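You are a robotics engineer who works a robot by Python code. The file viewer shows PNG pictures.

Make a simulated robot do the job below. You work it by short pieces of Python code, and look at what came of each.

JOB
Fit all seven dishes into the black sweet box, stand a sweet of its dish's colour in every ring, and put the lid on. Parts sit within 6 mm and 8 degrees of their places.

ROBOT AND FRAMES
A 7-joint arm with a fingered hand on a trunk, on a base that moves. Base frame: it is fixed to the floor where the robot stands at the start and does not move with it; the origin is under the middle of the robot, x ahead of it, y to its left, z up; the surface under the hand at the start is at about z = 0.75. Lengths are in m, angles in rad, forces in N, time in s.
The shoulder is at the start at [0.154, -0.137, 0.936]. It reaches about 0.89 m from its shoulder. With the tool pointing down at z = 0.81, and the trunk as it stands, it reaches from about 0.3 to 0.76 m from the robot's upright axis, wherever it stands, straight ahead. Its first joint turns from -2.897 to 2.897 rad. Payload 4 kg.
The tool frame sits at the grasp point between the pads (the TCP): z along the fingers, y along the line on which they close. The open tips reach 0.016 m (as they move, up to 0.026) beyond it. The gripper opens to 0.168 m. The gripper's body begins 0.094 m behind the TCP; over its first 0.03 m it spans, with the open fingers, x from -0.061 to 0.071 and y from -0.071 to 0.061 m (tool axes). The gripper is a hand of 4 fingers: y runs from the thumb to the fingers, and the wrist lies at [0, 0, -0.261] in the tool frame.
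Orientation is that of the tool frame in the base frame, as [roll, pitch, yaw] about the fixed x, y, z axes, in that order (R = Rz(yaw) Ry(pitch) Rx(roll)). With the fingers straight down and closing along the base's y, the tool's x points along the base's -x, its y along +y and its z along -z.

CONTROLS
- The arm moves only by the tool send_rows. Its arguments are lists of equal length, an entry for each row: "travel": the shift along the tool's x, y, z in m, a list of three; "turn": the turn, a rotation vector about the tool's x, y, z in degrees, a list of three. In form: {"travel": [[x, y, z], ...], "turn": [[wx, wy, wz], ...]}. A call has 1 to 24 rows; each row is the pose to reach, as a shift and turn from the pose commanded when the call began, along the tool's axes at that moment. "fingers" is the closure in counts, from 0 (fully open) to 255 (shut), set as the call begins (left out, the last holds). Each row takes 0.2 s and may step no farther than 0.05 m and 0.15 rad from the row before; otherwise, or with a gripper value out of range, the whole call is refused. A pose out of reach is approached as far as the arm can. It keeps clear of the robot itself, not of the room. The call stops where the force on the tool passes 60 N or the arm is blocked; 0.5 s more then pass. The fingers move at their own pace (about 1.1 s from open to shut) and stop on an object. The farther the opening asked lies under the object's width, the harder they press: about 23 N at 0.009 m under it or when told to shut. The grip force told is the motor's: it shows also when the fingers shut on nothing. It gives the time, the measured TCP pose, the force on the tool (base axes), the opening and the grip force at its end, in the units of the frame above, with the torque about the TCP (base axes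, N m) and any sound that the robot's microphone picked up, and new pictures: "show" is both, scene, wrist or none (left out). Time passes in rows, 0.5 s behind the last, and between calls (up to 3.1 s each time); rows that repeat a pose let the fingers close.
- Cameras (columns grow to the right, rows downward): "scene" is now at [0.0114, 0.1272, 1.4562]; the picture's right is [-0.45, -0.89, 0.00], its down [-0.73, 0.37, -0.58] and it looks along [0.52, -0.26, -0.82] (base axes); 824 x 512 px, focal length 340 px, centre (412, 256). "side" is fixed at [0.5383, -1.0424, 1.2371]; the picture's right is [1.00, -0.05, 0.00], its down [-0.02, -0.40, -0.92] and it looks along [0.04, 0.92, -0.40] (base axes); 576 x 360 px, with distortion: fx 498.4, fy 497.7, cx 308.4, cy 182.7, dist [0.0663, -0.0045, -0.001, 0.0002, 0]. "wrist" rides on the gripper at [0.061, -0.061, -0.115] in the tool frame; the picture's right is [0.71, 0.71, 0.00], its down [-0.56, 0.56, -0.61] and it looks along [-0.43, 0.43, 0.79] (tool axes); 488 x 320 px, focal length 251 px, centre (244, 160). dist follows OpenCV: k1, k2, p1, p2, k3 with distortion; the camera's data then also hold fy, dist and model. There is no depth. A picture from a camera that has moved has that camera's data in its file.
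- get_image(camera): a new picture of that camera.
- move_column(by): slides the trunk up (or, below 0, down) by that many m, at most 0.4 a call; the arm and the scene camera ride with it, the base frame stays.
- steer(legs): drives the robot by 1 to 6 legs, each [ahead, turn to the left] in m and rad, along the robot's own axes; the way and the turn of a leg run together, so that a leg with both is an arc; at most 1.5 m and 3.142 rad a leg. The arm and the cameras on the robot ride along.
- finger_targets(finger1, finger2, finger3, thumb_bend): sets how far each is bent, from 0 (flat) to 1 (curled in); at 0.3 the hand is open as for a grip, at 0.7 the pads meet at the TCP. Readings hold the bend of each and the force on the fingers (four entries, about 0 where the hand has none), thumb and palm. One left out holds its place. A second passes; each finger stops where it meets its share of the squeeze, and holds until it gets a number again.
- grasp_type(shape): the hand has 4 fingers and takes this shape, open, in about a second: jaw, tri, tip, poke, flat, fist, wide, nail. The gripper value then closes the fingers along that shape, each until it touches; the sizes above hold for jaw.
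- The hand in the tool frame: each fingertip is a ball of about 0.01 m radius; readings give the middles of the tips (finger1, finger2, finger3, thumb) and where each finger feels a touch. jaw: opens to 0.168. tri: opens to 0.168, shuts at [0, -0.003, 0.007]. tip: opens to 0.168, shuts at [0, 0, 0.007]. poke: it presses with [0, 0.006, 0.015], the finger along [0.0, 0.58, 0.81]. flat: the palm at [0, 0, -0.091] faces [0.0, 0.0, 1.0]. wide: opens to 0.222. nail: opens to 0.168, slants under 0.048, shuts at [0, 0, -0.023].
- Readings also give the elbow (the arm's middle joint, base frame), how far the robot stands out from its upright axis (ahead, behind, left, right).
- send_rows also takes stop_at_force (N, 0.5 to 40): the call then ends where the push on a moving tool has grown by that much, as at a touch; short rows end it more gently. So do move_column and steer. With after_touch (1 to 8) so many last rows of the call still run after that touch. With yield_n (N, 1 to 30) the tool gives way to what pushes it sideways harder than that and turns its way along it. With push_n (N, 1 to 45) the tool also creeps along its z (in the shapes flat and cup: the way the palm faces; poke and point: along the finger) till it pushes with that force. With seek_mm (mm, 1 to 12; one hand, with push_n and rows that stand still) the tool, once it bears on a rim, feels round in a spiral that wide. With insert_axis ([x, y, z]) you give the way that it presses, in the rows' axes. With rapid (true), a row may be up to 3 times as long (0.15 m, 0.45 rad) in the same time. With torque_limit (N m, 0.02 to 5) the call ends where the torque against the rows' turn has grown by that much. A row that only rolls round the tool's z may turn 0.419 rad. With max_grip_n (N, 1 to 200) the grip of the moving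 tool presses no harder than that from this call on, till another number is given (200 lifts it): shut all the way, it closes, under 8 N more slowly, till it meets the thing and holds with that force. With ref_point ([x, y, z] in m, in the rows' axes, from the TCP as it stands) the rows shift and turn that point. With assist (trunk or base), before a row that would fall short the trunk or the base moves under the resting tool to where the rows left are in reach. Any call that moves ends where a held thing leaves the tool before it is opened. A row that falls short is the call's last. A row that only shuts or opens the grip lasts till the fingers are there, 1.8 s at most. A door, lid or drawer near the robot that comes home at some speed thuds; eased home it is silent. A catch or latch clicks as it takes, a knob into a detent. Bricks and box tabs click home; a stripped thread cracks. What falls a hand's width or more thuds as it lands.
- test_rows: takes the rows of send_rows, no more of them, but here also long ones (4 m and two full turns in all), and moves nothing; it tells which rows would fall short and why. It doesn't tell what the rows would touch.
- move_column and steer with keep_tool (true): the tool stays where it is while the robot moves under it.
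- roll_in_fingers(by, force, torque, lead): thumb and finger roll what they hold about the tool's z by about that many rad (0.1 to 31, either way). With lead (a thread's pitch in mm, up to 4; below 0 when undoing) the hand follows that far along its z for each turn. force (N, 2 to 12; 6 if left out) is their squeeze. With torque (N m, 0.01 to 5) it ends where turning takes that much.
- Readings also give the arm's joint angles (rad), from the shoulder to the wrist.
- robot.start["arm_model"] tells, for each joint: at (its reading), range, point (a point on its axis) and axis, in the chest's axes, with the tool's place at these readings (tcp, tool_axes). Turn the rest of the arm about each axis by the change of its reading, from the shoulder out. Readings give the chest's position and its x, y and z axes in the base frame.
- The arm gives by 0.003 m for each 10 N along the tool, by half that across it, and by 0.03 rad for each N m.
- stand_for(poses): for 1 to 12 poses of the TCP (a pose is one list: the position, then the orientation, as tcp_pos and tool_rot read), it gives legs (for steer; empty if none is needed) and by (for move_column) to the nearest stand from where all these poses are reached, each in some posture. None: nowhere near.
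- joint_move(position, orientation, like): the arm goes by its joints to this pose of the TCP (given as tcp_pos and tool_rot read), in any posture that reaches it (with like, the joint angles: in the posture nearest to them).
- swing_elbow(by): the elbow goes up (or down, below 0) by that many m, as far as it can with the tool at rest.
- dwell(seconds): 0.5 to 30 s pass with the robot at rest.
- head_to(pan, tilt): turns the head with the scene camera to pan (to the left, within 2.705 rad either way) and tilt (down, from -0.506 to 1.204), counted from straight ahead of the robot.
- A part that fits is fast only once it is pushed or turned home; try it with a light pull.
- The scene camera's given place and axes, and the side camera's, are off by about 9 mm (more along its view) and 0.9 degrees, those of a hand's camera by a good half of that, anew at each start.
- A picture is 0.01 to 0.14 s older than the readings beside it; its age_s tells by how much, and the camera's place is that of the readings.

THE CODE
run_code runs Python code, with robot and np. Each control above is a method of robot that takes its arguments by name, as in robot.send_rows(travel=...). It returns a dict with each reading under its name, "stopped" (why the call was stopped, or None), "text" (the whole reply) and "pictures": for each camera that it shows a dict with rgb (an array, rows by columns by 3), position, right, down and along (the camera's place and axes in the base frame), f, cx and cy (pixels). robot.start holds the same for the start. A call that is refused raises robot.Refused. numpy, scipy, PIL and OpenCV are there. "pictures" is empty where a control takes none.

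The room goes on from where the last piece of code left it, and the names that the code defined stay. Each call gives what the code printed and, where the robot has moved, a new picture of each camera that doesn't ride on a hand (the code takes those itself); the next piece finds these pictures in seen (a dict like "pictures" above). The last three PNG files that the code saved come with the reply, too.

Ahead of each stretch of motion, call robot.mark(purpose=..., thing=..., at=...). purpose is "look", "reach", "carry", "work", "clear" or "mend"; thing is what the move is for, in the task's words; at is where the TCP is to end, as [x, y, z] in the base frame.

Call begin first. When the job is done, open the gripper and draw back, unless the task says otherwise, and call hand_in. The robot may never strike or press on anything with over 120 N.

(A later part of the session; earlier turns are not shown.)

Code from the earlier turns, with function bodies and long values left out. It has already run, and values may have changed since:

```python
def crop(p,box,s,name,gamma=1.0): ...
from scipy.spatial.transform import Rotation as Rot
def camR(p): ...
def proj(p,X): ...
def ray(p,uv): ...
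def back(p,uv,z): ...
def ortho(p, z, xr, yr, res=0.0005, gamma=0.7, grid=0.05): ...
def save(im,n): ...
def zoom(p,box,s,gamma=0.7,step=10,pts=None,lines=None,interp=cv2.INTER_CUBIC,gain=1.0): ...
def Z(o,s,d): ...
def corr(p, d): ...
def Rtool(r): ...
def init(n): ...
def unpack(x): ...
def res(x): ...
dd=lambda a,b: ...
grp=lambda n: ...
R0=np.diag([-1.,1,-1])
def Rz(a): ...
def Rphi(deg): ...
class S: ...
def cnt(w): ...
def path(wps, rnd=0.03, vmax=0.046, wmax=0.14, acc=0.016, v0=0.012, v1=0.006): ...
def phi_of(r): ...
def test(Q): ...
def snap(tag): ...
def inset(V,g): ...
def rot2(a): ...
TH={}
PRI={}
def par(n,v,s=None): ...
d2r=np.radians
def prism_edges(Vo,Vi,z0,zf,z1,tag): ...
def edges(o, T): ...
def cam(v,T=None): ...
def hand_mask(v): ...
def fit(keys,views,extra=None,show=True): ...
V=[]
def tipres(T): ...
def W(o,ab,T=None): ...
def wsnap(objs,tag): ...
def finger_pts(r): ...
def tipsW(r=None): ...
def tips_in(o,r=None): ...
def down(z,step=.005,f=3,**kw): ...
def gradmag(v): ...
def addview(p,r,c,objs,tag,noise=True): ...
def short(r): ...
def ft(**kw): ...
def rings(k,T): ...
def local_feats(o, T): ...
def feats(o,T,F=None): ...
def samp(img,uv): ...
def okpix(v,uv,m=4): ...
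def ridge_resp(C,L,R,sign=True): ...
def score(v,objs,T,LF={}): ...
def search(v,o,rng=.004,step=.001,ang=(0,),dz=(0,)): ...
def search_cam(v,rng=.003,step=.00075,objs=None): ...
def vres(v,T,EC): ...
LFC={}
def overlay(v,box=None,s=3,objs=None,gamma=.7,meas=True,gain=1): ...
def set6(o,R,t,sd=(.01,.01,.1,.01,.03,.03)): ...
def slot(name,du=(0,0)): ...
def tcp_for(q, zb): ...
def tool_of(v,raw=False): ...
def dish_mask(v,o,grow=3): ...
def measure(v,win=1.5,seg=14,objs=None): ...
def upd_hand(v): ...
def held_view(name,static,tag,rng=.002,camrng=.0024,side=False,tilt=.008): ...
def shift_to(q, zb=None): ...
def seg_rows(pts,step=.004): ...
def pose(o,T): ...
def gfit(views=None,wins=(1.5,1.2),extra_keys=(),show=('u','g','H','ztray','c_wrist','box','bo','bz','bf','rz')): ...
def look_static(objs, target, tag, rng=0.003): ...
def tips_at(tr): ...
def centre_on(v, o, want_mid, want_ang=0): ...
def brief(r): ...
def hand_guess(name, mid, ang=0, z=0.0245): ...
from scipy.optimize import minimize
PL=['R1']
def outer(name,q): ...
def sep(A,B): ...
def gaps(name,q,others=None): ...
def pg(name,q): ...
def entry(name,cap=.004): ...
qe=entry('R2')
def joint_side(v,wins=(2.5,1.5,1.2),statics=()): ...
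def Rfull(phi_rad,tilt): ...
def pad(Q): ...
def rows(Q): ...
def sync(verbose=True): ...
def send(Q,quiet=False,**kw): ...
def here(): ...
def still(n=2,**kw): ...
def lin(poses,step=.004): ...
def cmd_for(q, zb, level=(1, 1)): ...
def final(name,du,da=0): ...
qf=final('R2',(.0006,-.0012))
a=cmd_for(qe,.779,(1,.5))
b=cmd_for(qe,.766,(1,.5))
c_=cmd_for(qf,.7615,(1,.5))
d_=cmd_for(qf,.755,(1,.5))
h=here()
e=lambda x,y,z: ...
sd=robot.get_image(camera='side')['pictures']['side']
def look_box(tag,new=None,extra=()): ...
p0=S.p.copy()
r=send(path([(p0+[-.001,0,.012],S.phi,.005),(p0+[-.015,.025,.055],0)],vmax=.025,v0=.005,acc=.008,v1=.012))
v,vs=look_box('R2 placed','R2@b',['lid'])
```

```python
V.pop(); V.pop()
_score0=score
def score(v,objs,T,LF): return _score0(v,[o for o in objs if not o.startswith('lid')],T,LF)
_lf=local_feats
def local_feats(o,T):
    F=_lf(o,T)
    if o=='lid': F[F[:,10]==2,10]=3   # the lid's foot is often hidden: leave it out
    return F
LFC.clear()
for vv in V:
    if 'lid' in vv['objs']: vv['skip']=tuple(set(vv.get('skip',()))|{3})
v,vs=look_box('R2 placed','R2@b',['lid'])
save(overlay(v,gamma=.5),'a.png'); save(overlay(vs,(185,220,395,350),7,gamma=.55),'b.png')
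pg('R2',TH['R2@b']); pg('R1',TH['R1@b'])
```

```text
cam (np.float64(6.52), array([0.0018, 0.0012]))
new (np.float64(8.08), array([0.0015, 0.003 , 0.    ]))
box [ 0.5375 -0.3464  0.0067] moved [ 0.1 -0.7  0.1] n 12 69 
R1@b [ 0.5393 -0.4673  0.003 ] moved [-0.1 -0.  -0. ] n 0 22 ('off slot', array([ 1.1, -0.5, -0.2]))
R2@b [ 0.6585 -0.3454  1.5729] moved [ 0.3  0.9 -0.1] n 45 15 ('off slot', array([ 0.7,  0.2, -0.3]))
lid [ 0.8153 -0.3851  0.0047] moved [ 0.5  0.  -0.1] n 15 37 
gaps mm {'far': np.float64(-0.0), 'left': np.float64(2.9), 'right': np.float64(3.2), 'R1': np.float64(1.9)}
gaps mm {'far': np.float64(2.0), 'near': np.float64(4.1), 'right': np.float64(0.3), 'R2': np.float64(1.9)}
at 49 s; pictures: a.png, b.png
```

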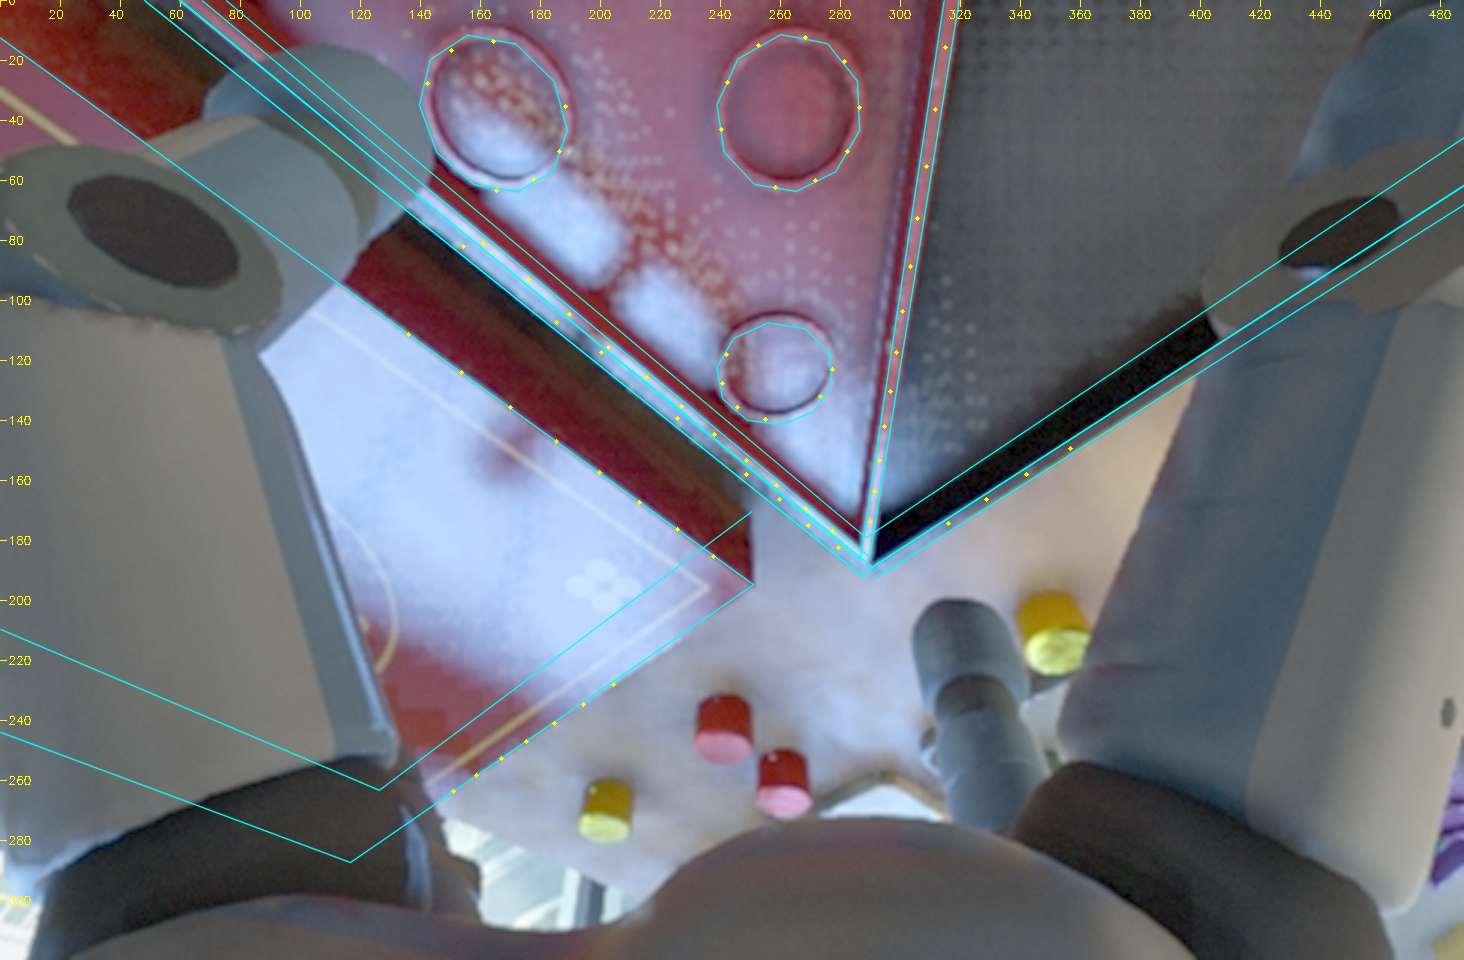

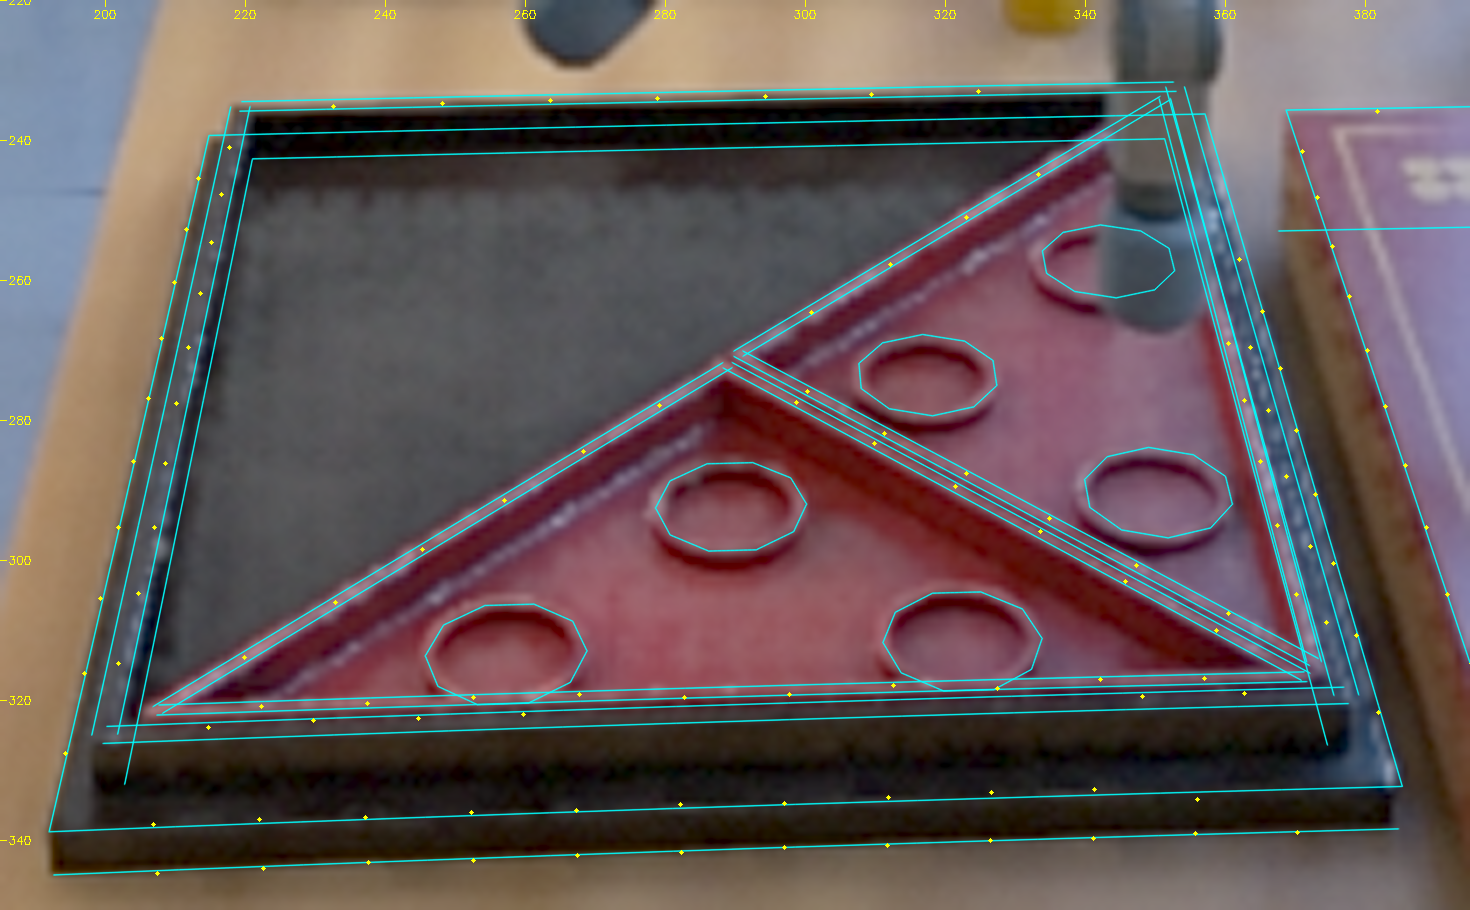

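```python
g=W('Y2',[0,.015]); ph=np.degrees(TH['Y2'][2])-270
robot.mark(purpose='reach',thing='far small yellow dish',at=[g[0],g[1],0.774])
Q=path([([g[0],g[1]-.01,.835],ph,.05),([g[0],g[1],.790],ph)]); print(len(Q))
r=send(Q,fingers=209); short(r)
v=look_static(['Y2','P'],'Y2','Y2 pre')
save(overlay(v),'a.png')
sd=robot.get_image(camera='side')['pictures']['side']
save(zoom(sd,(245,85,345,165),12,.7),'b.png')
```

```text
17
t 52.7 stop  tcp [0.5652, 0.3048, 0.7887] err mm [ 0.4  0.8 -1.3] phi -89.70/-89.83 F [-0.4, -0.1, -0.6] w 0.0305 ff [0.0, 0.0, 0.0, 0.1]
  tips [[0.1237, 0.0003, -0.0112], [-0.0003, 0.0234, 0.006], [-0.1239, -0.0003, -0.0116], [-0.0003, -0.0238, 0.0068]] bend [0.05, 0.63, 0.04, 0.63] touch None M [0.01, 0.0, 0.01] meanF None
cam (np.float64(8.21), array([-0.0023, -0.0008]))
Y2 [0.5655 0.3193 3.1546] tool-cmd mm [-0.5  2.4  0.8] raw [0.1 2.6 1.2] n {'Y2': 23}
tips in dish [[-0.0004, -0.1107, 0.05], [-0.022, 0.0135, 0.0327], [0.0033, 0.1368, 0.05], [0.0252, 0.0129, 0.0318]]
at 53 s; pictures: scene, side, a.png, b.png
```

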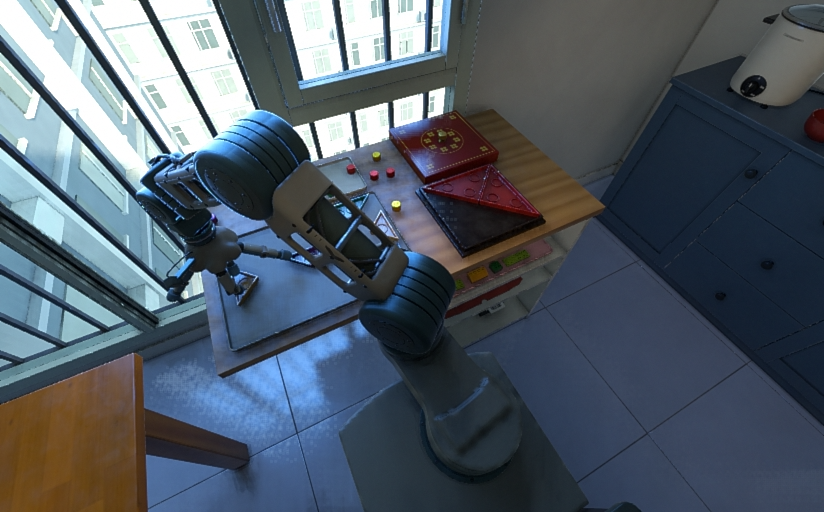

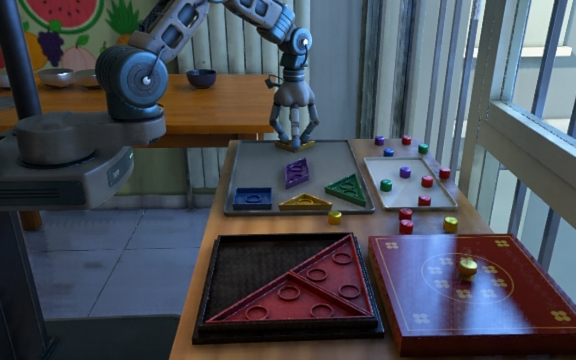

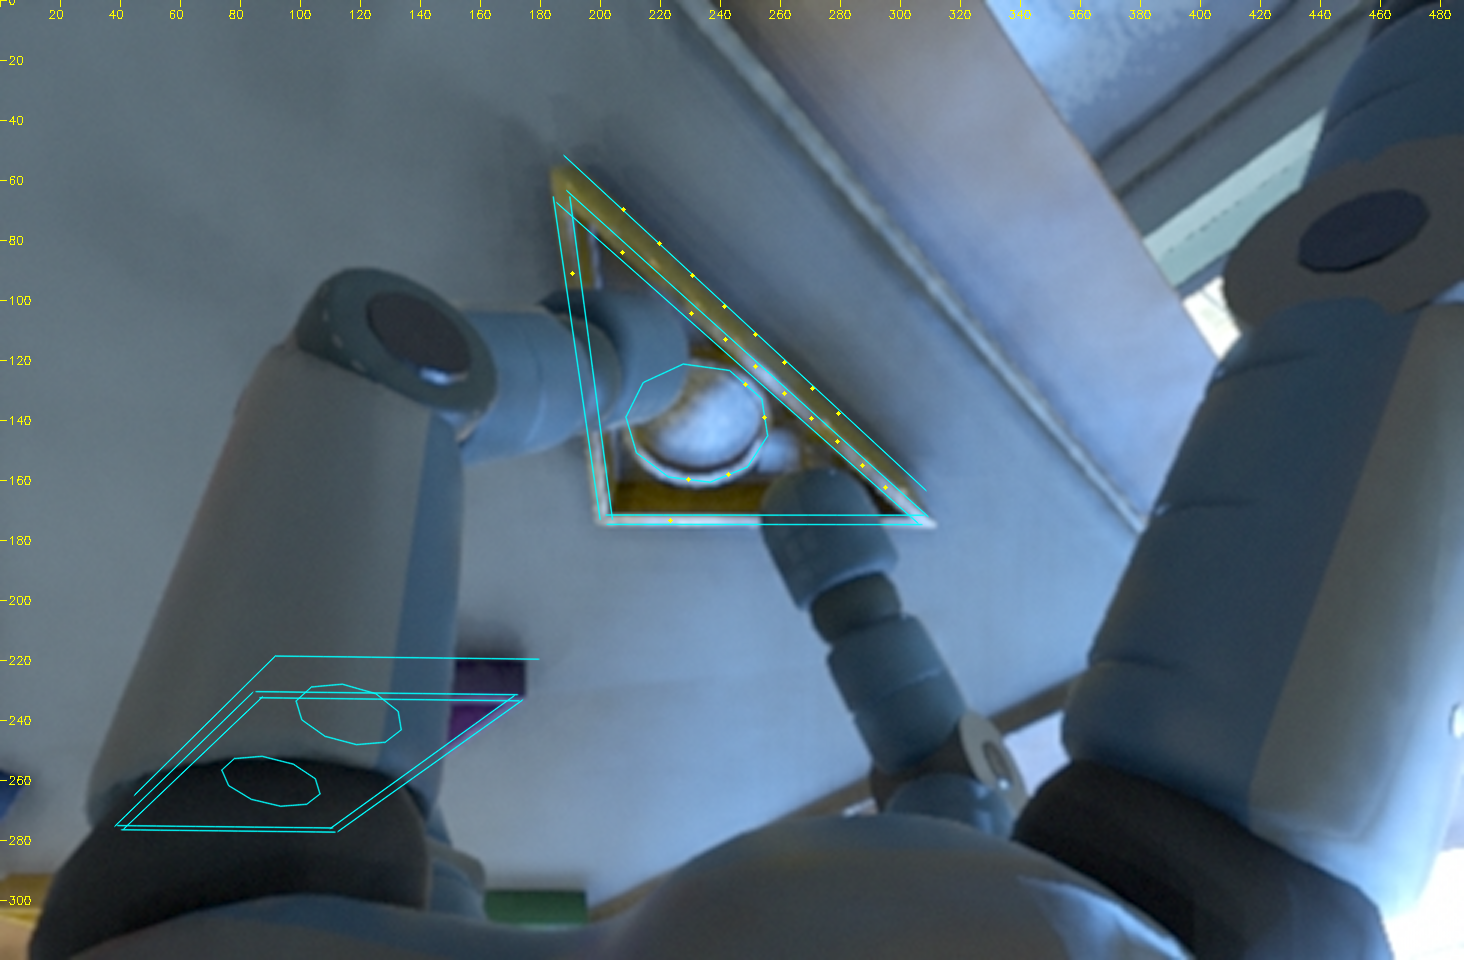

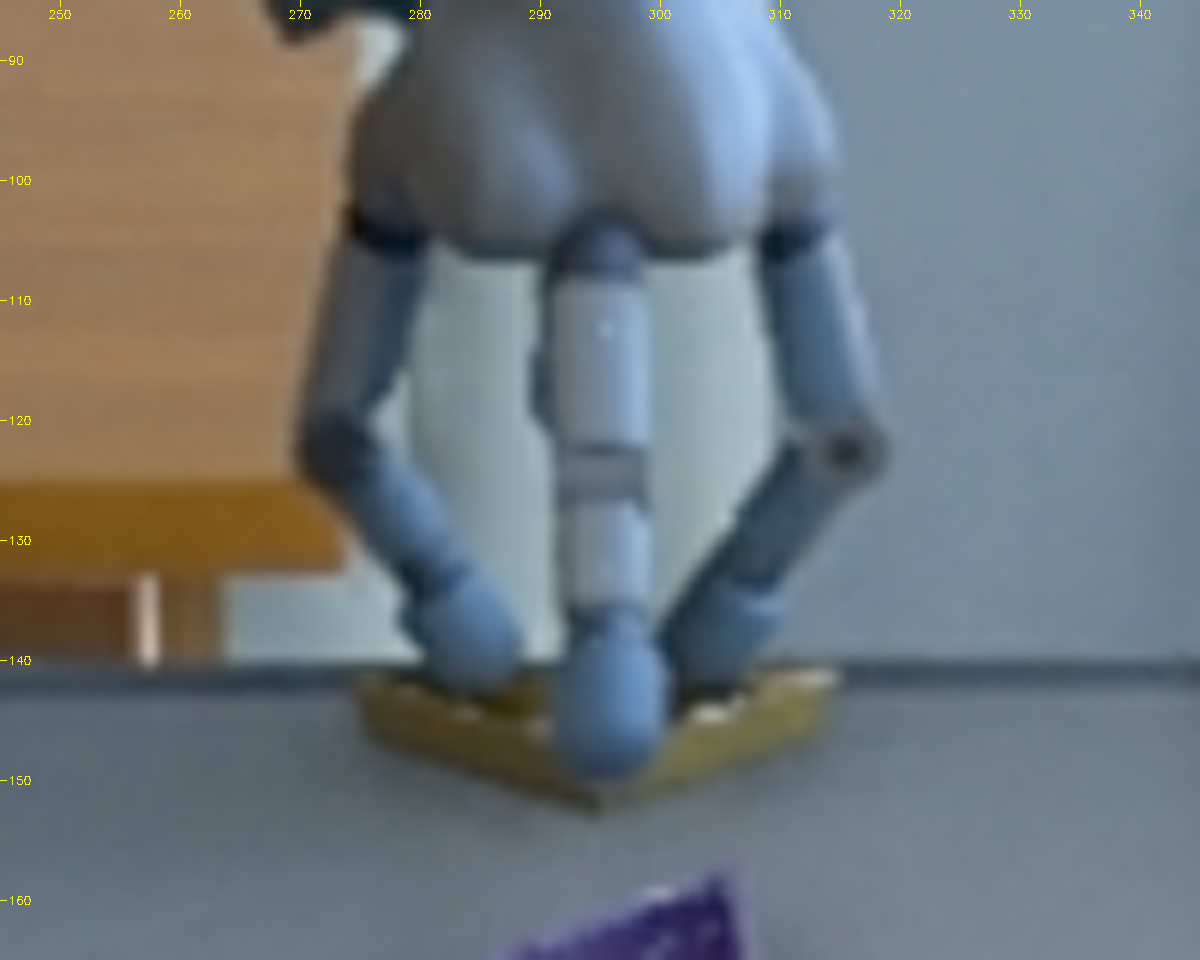

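```python
d,da=centre_on(v,'Y2',[0,.0142]); da=0
p0=S.p+d; ph=S.phi+da
r=send(seg_rows([(p0+[0,0,-.004],ph),(np.r_[p0[:2],.766],ph)],.004),stop_at_force=3); short(r)
save(zoom(robot.get_image(camera='wrist')['pictures']['wrist'],(130,30,360,240),6,.6,20),'a.png')
```

```text
shift mm [ 1.6 -0.9] deg 0.73
t 54.6 stop stopped in row 7: the force on the tool changed by as much a tcp [0.5671, 0.3038, 0.7752] err mm [-0.1  1.7 -1. ] phi -89.70/-89.83 F [0.2, 0.1, 1.2] w 0.0315 ff [0.1, 0.1, 0.0, 0.4]
  tips [[0.1237, 0.0003, -0.0112], [-0.0003, 0.0234, 0.006], [-0.1239, -0.0003, -0.0116], [0.0001, -0.0241, 0.0055]] bend [0.05, 0.63, 0.04, 0.62] touch [None, None, None, [-0.002, -0.0251, 0.0174]] M [-0.01, 0.01, 0.02] meanF None
at 55 s; pictures: scene, side, a.png
```

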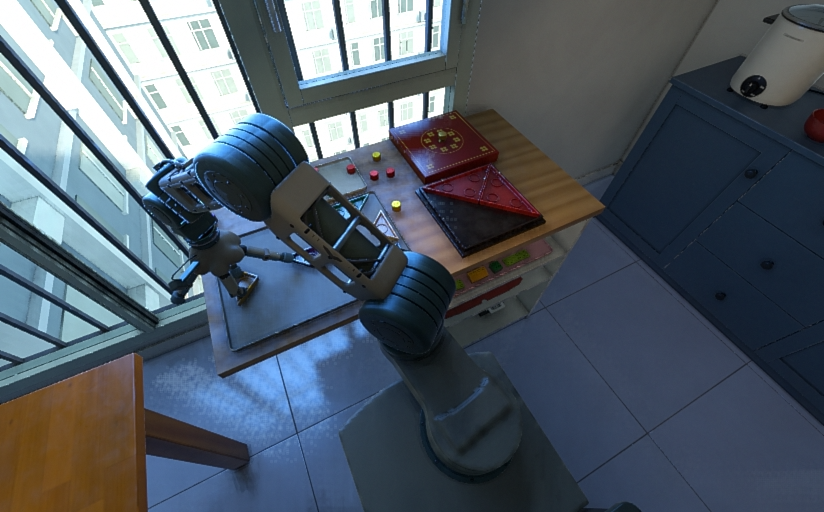

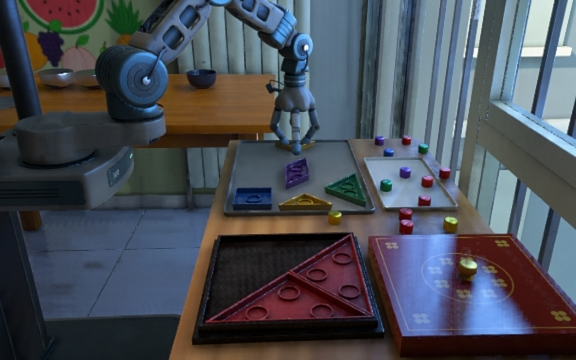

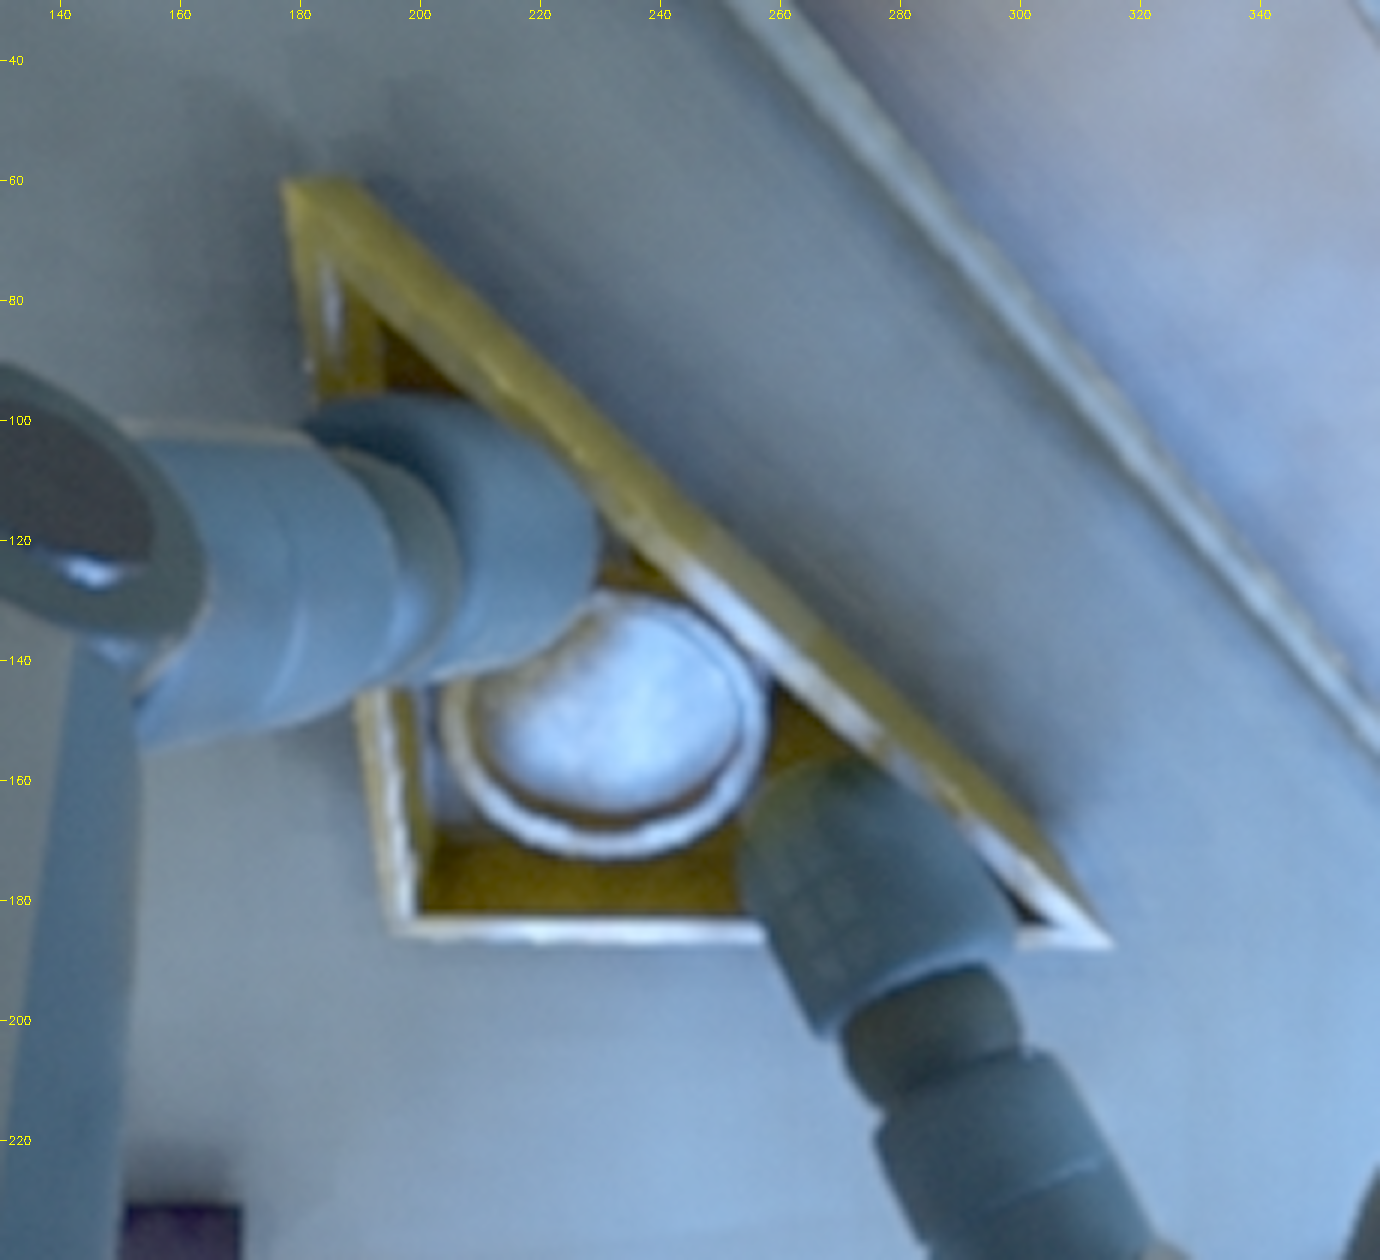

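```python
r=still(4,fingers=180,push_n=3); short(r)
save(zoom(robot.get_image(camera='wrist')['pictures']['wrist'],(130,30,360,240),6,.6,20),'a.png')
```

```text
t 56.3 stop  tcp [0.566, 0.3032, 0.7763] err mm [-1.7 -0.3  1.1] phi -89.70/-89.83 F [-0.1, 0.1, 3.4] w 0.0479 ff [0.1, 4.7, 0.0, 4.5]
  tips [[0.1164, 0.0005, -0.0061], [-0.0002, 0.0268, 0.0044], [-0.1132, -0.0005, -0.0044], [-0.0001, -0.0316, 0.0049]] bend [0.12, 0.62, 0.14, 0.58] touch [None, [0.0001, 0.0323, 0.0065], None, [0.0006, -0.0368, 0.006]] M [0.01, 0.03, 0.05] meanF [-0.09, -0.16, 3.34]
at 56 s; pictures: scene, side, a.png
```

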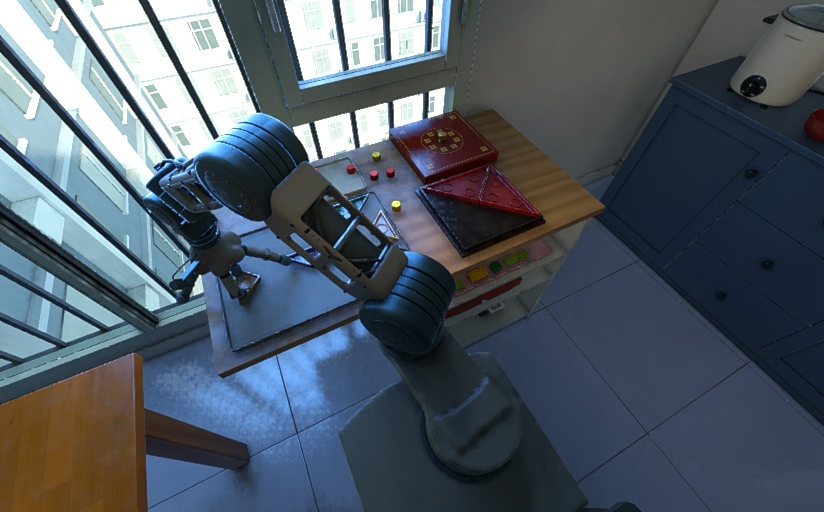

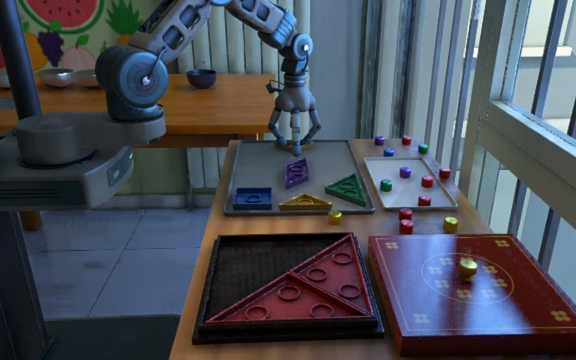

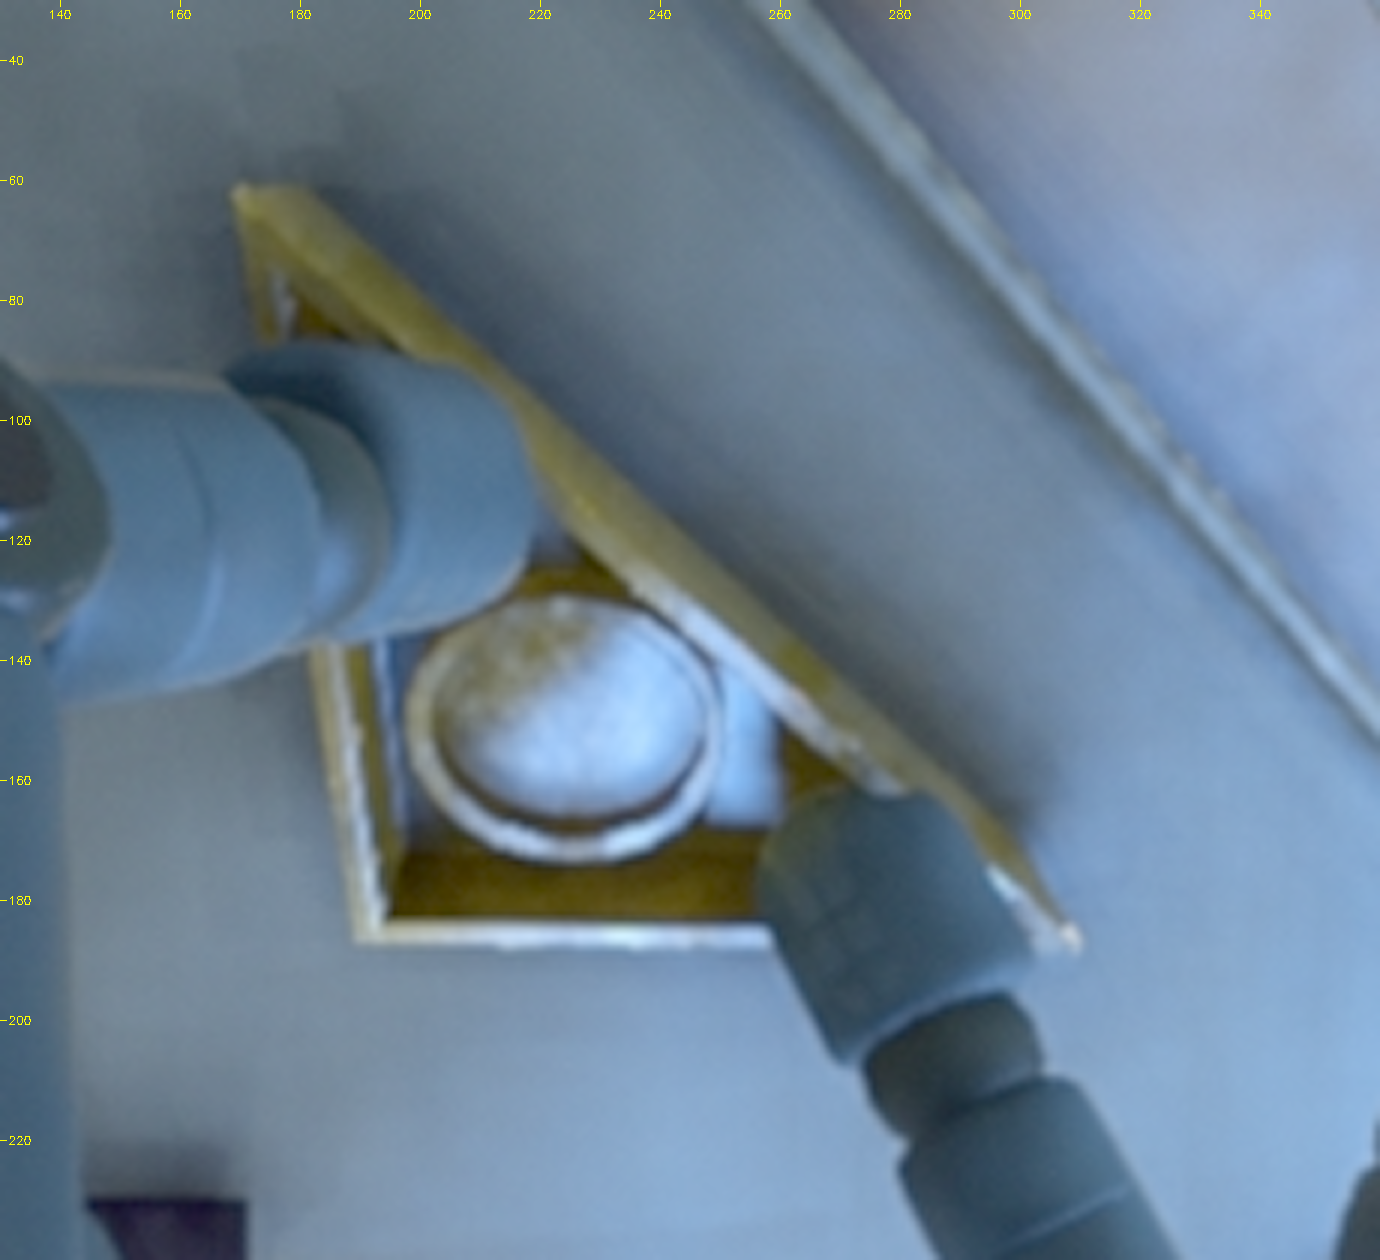

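```python
robot.mark(purpose='carry',thing='far small yellow dish',at=[.598,-.24,.785])
r=send(path([(S.p+[0,-.002,.026],S.phi)],vmax=.012,v0=.003,acc=.003,v1=.006)); short(r)
hand_guess('Y2',[0,.0125],180,z=.024)
v=held_view('Y2',[],'Y2 lifted',rng=.003,tilt=.03)
save(overlay(v,(130,30,360,240),6),'a.png')
sd=robot.get_image(camera='side')['pictures']['side']
save(zoom(sd,(245,85,345,165),12,.7),'b.png')
```

```text
t 57.7 stop  tcp [0.5684, 0.3012, 0.8012] err mm [ 0.7 -0.3  0. ] phi -89.70/-89.83 F [0.1, 0.1, -0.4] w 0.0475 ff [0.0, 5.4, 0.0, 5.0]
  tips [[0.1225, -0.0003, -0.0111], [0.0005, 0.028, 0.0054], [-0.1232, -0.0004, -0.0107], [0.0002, -0.0321, 0.0057]] bend [0.06, 0.62, 0.06, 0.59] touch [None, [-0.0012, 0.0329, 0.0081], None, [-0.0009, -0.0371, 0.0079]] M [0.0, 0.0, -0.01] meanF None
held (np.float64(9.0), array([ 0.001, -0.002,  0.   , -0.002,  0.   ,  0.   ]))
dish [0.5669 0.3113 0.7751] yaw,tilt [-180.19   -1.04    0.23] in hand [ 0.0097 -0.0008  0.0276] tool-cmd mm [0.1 0.  1.4] raw [ 0.1 -0.   1.2] n {'Y2@h6': 20}
at 58 s; pictures: scene, side, a.png, b.png
```

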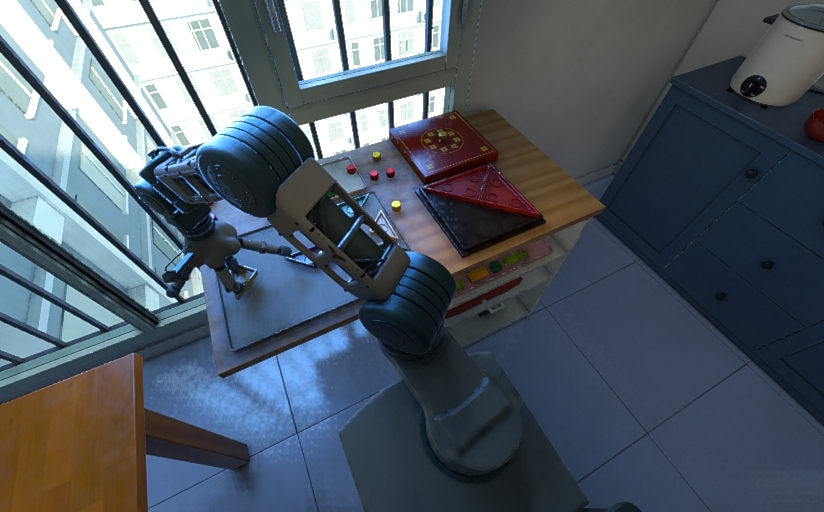

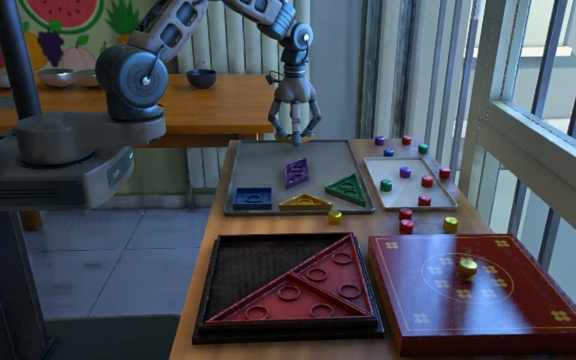

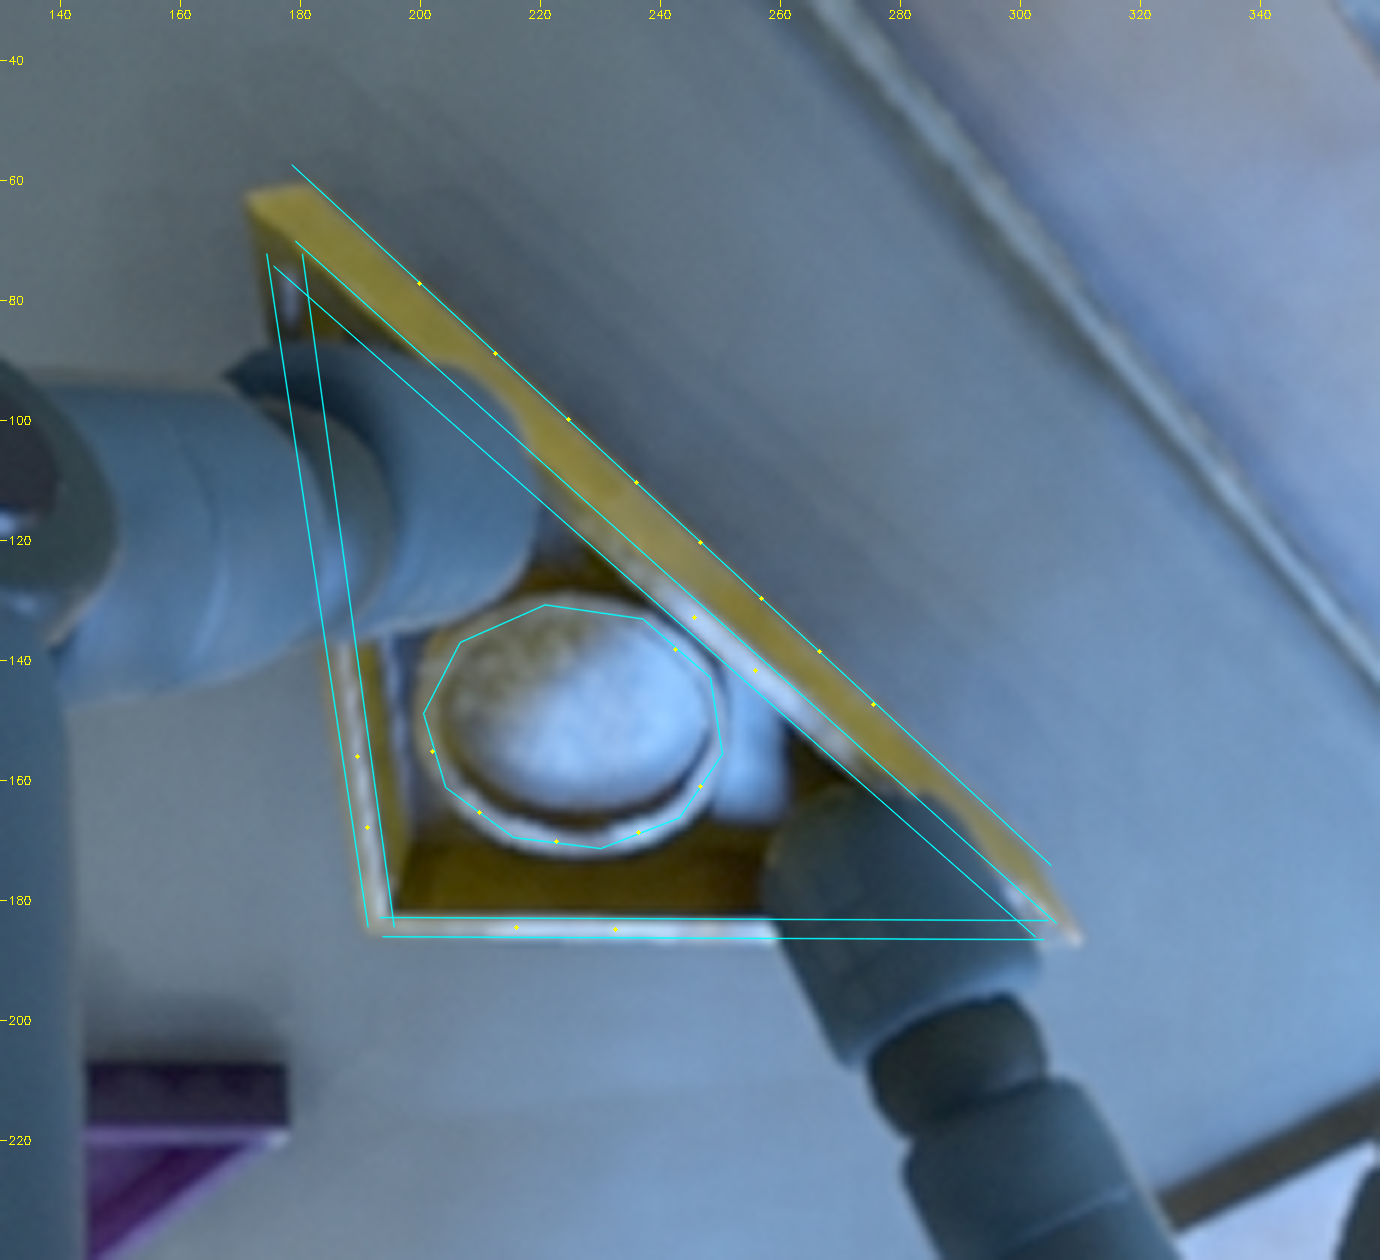

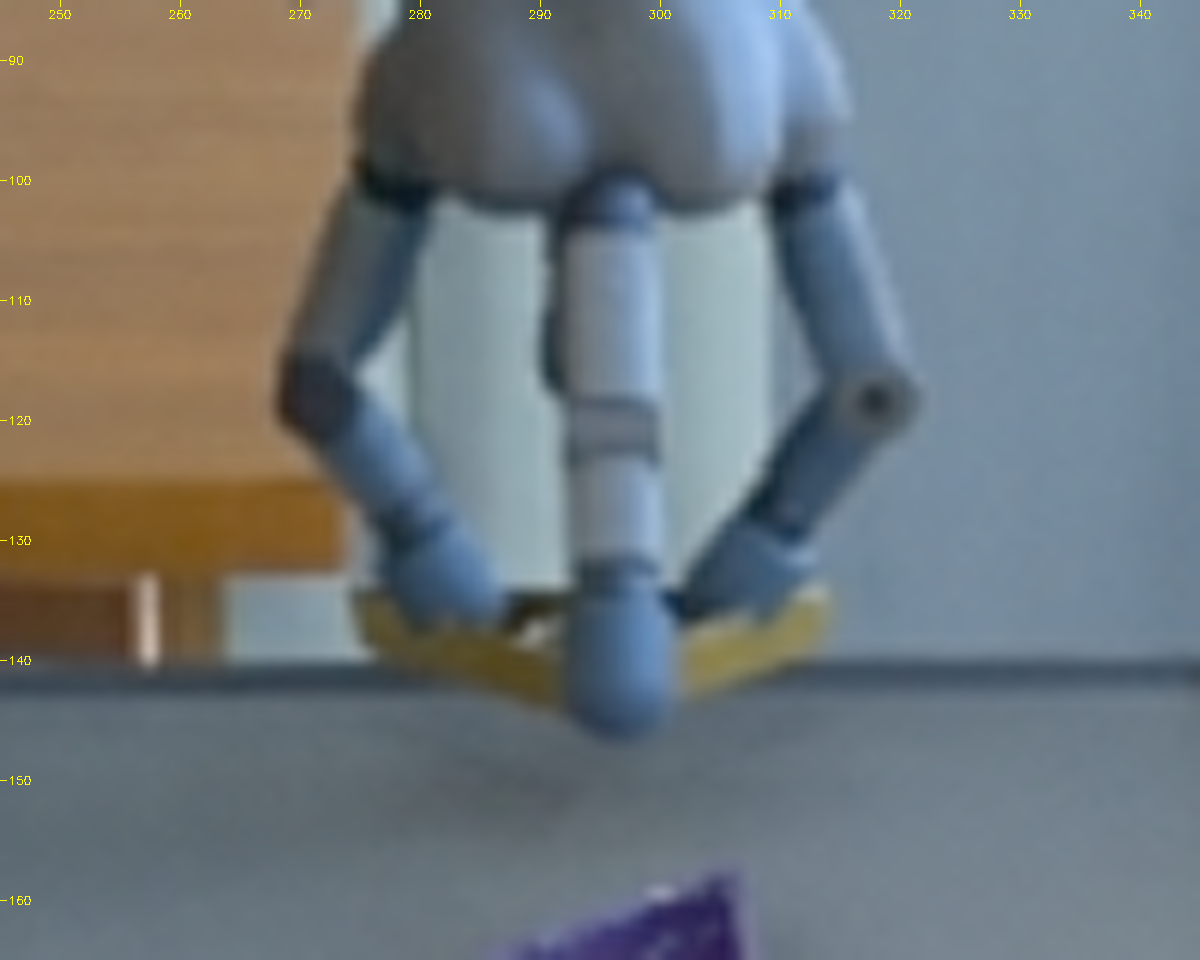

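```python
def snug(name,dirn,gap=.0005,lim=4.0):
    q0=slot(name); dirn=np.array(dirn,float)/np.linalg.norm(dirn)
    f=lambda x: -x[:2]@dirn+.5*x[2]**2+.02*(x[:2]@x[:2])+20*(np.maximum(gap-np.array(list(gaps(name,q0+x*[.001,.001,.01]).values())),0)*1000).sum()+20*max(np.linalg.norm(x[:2])-lim,0)
    best=min((minimize(f,x0,method='Nelder-Mead',options=dict(initial_simplex=x0+np.vstack([np.zeros(3),np.eye(3)*.7]))) for x0 in(np.zeros(3),np.r_[dirn,0],np.r_[-dirn,0])),key=lambda s:s.fun)
    q=q0+best.x*[.001,.001,.01]; print('final offset',best.x.round(2)); pg(name,q); return q
def carry_over(name,qe,want,zb=.7815,zt=.825,side=True):
    S.want=want; tp,ph=tcp_for(qe,zb); d=tp[:2]-S.p[:2]; d/=np.linalg.norm(d)
    Q=path([(np.r_[S.p[:2]+d*.02,zt],S.phi,.025),(np.r_[tp[:2]-d*.015,zt],ph,.03),(tp,ph)]); print(len(Q),tp,ph)
    r=send(Q); short(r)
    st=['box']+[o+'@b' for o in PL]
    v=held_view(name,st,name+' over',rng=.002,tilt=.012,camrng=.0018); v['skip']=(3,)
    vs=joint_side(v,(2,1.2)); pg(name,S.cur[:3]); print('off entry',((S.cur[:3]-qe+[0,0,np.pi])%[1e9,1e9,2*np.pi]-[0,0,np.pi])[2]*57.3,(S.cur[:2]-qe[:2])*1000)
    save(overlay(v,gamma=.55),'a.png'); save(overlay(vs,(185,195,395,350),7,gamma=.55,objs=[v['held']]+st),'b.png')
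    return v
qe=entry('Y2'); qf=snug('Y2',(1,.2))
v=carry_over('Y2',qe,-90)
```

```text
entry offset [-10.25  -4.84  -0.  ]
gaps mm {'left': np.float64(6.0), 'R2': np.float64(6.0)}
final offset [ 2.53  0.75 -0.  ]
gaps mm {'far': np.float64(0.5), 'left': np.float64(0.5), 'R2': np.float64(0.9)}
15 [ 0.5875 -0.2401  0.8091] -89.27821730131808
t 61.2 stop  tcp [0.5886, -0.2405, 0.8082] err mm [ 1.1 -0.4 -0.9] phi -89.70/-89.28 F [-0.1, -0.1, -0.8] w 0.0474 ff [0.0, 4.7, 0.1, 4.6]
  tips [[0.1225, -0.0003, -0.0111], [0.0005, 0.028, 0.0054], [-0.1232, -0.0004, -0.0107], [0.0002, -0.0321, 0.0057]] bend [0.06, 0.62, 0.06, 0.59] touch [None, [-0.0002, 0.0332, 0.0091], None, [-0.0002, -0.0368, 0.0071]] M [0.02, -0.01, 0.02] meanF None
cam (np.float64(4.1), array([0.0013, 0.0018]))
held (np.float64(7.36), array([0.    , 0.0007, 0.    , 0.    , 0.    , 0.    ]))
dish [ 0.5877 -0.229   0.781 ] yaw,tilt [180.    -1.51   0.44] in hand [ 0.0103 -0.0014  0.0269] tool-cmd mm [ 1.7  0.9 -1.1] raw [-0.7 -0.2  0. ] n {'R1@b': 7, 'box': 30, 'Y2@h7': 22, 'R2@b': 24}
joint dish [ 0.5874 -0.2289  0.7811] yaw,tilt [180.19  -1.54   0.06] in hand [ 0.0104 -0.0018  0.0266] tool-cmd mm [ 1.7  0.9 -1.3] n {'R1@b': 7, 'box': 29, 'Y2@h7': 22, 'R2@b': 25} 2
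gaps mm {'left': np.float64(4.2), 'R2': np.float64(6.7)}
off entry -0.1931688834386932 [0.7951 1.5854]
at 61 s; pictures: scene, side, a.png, b.png
```

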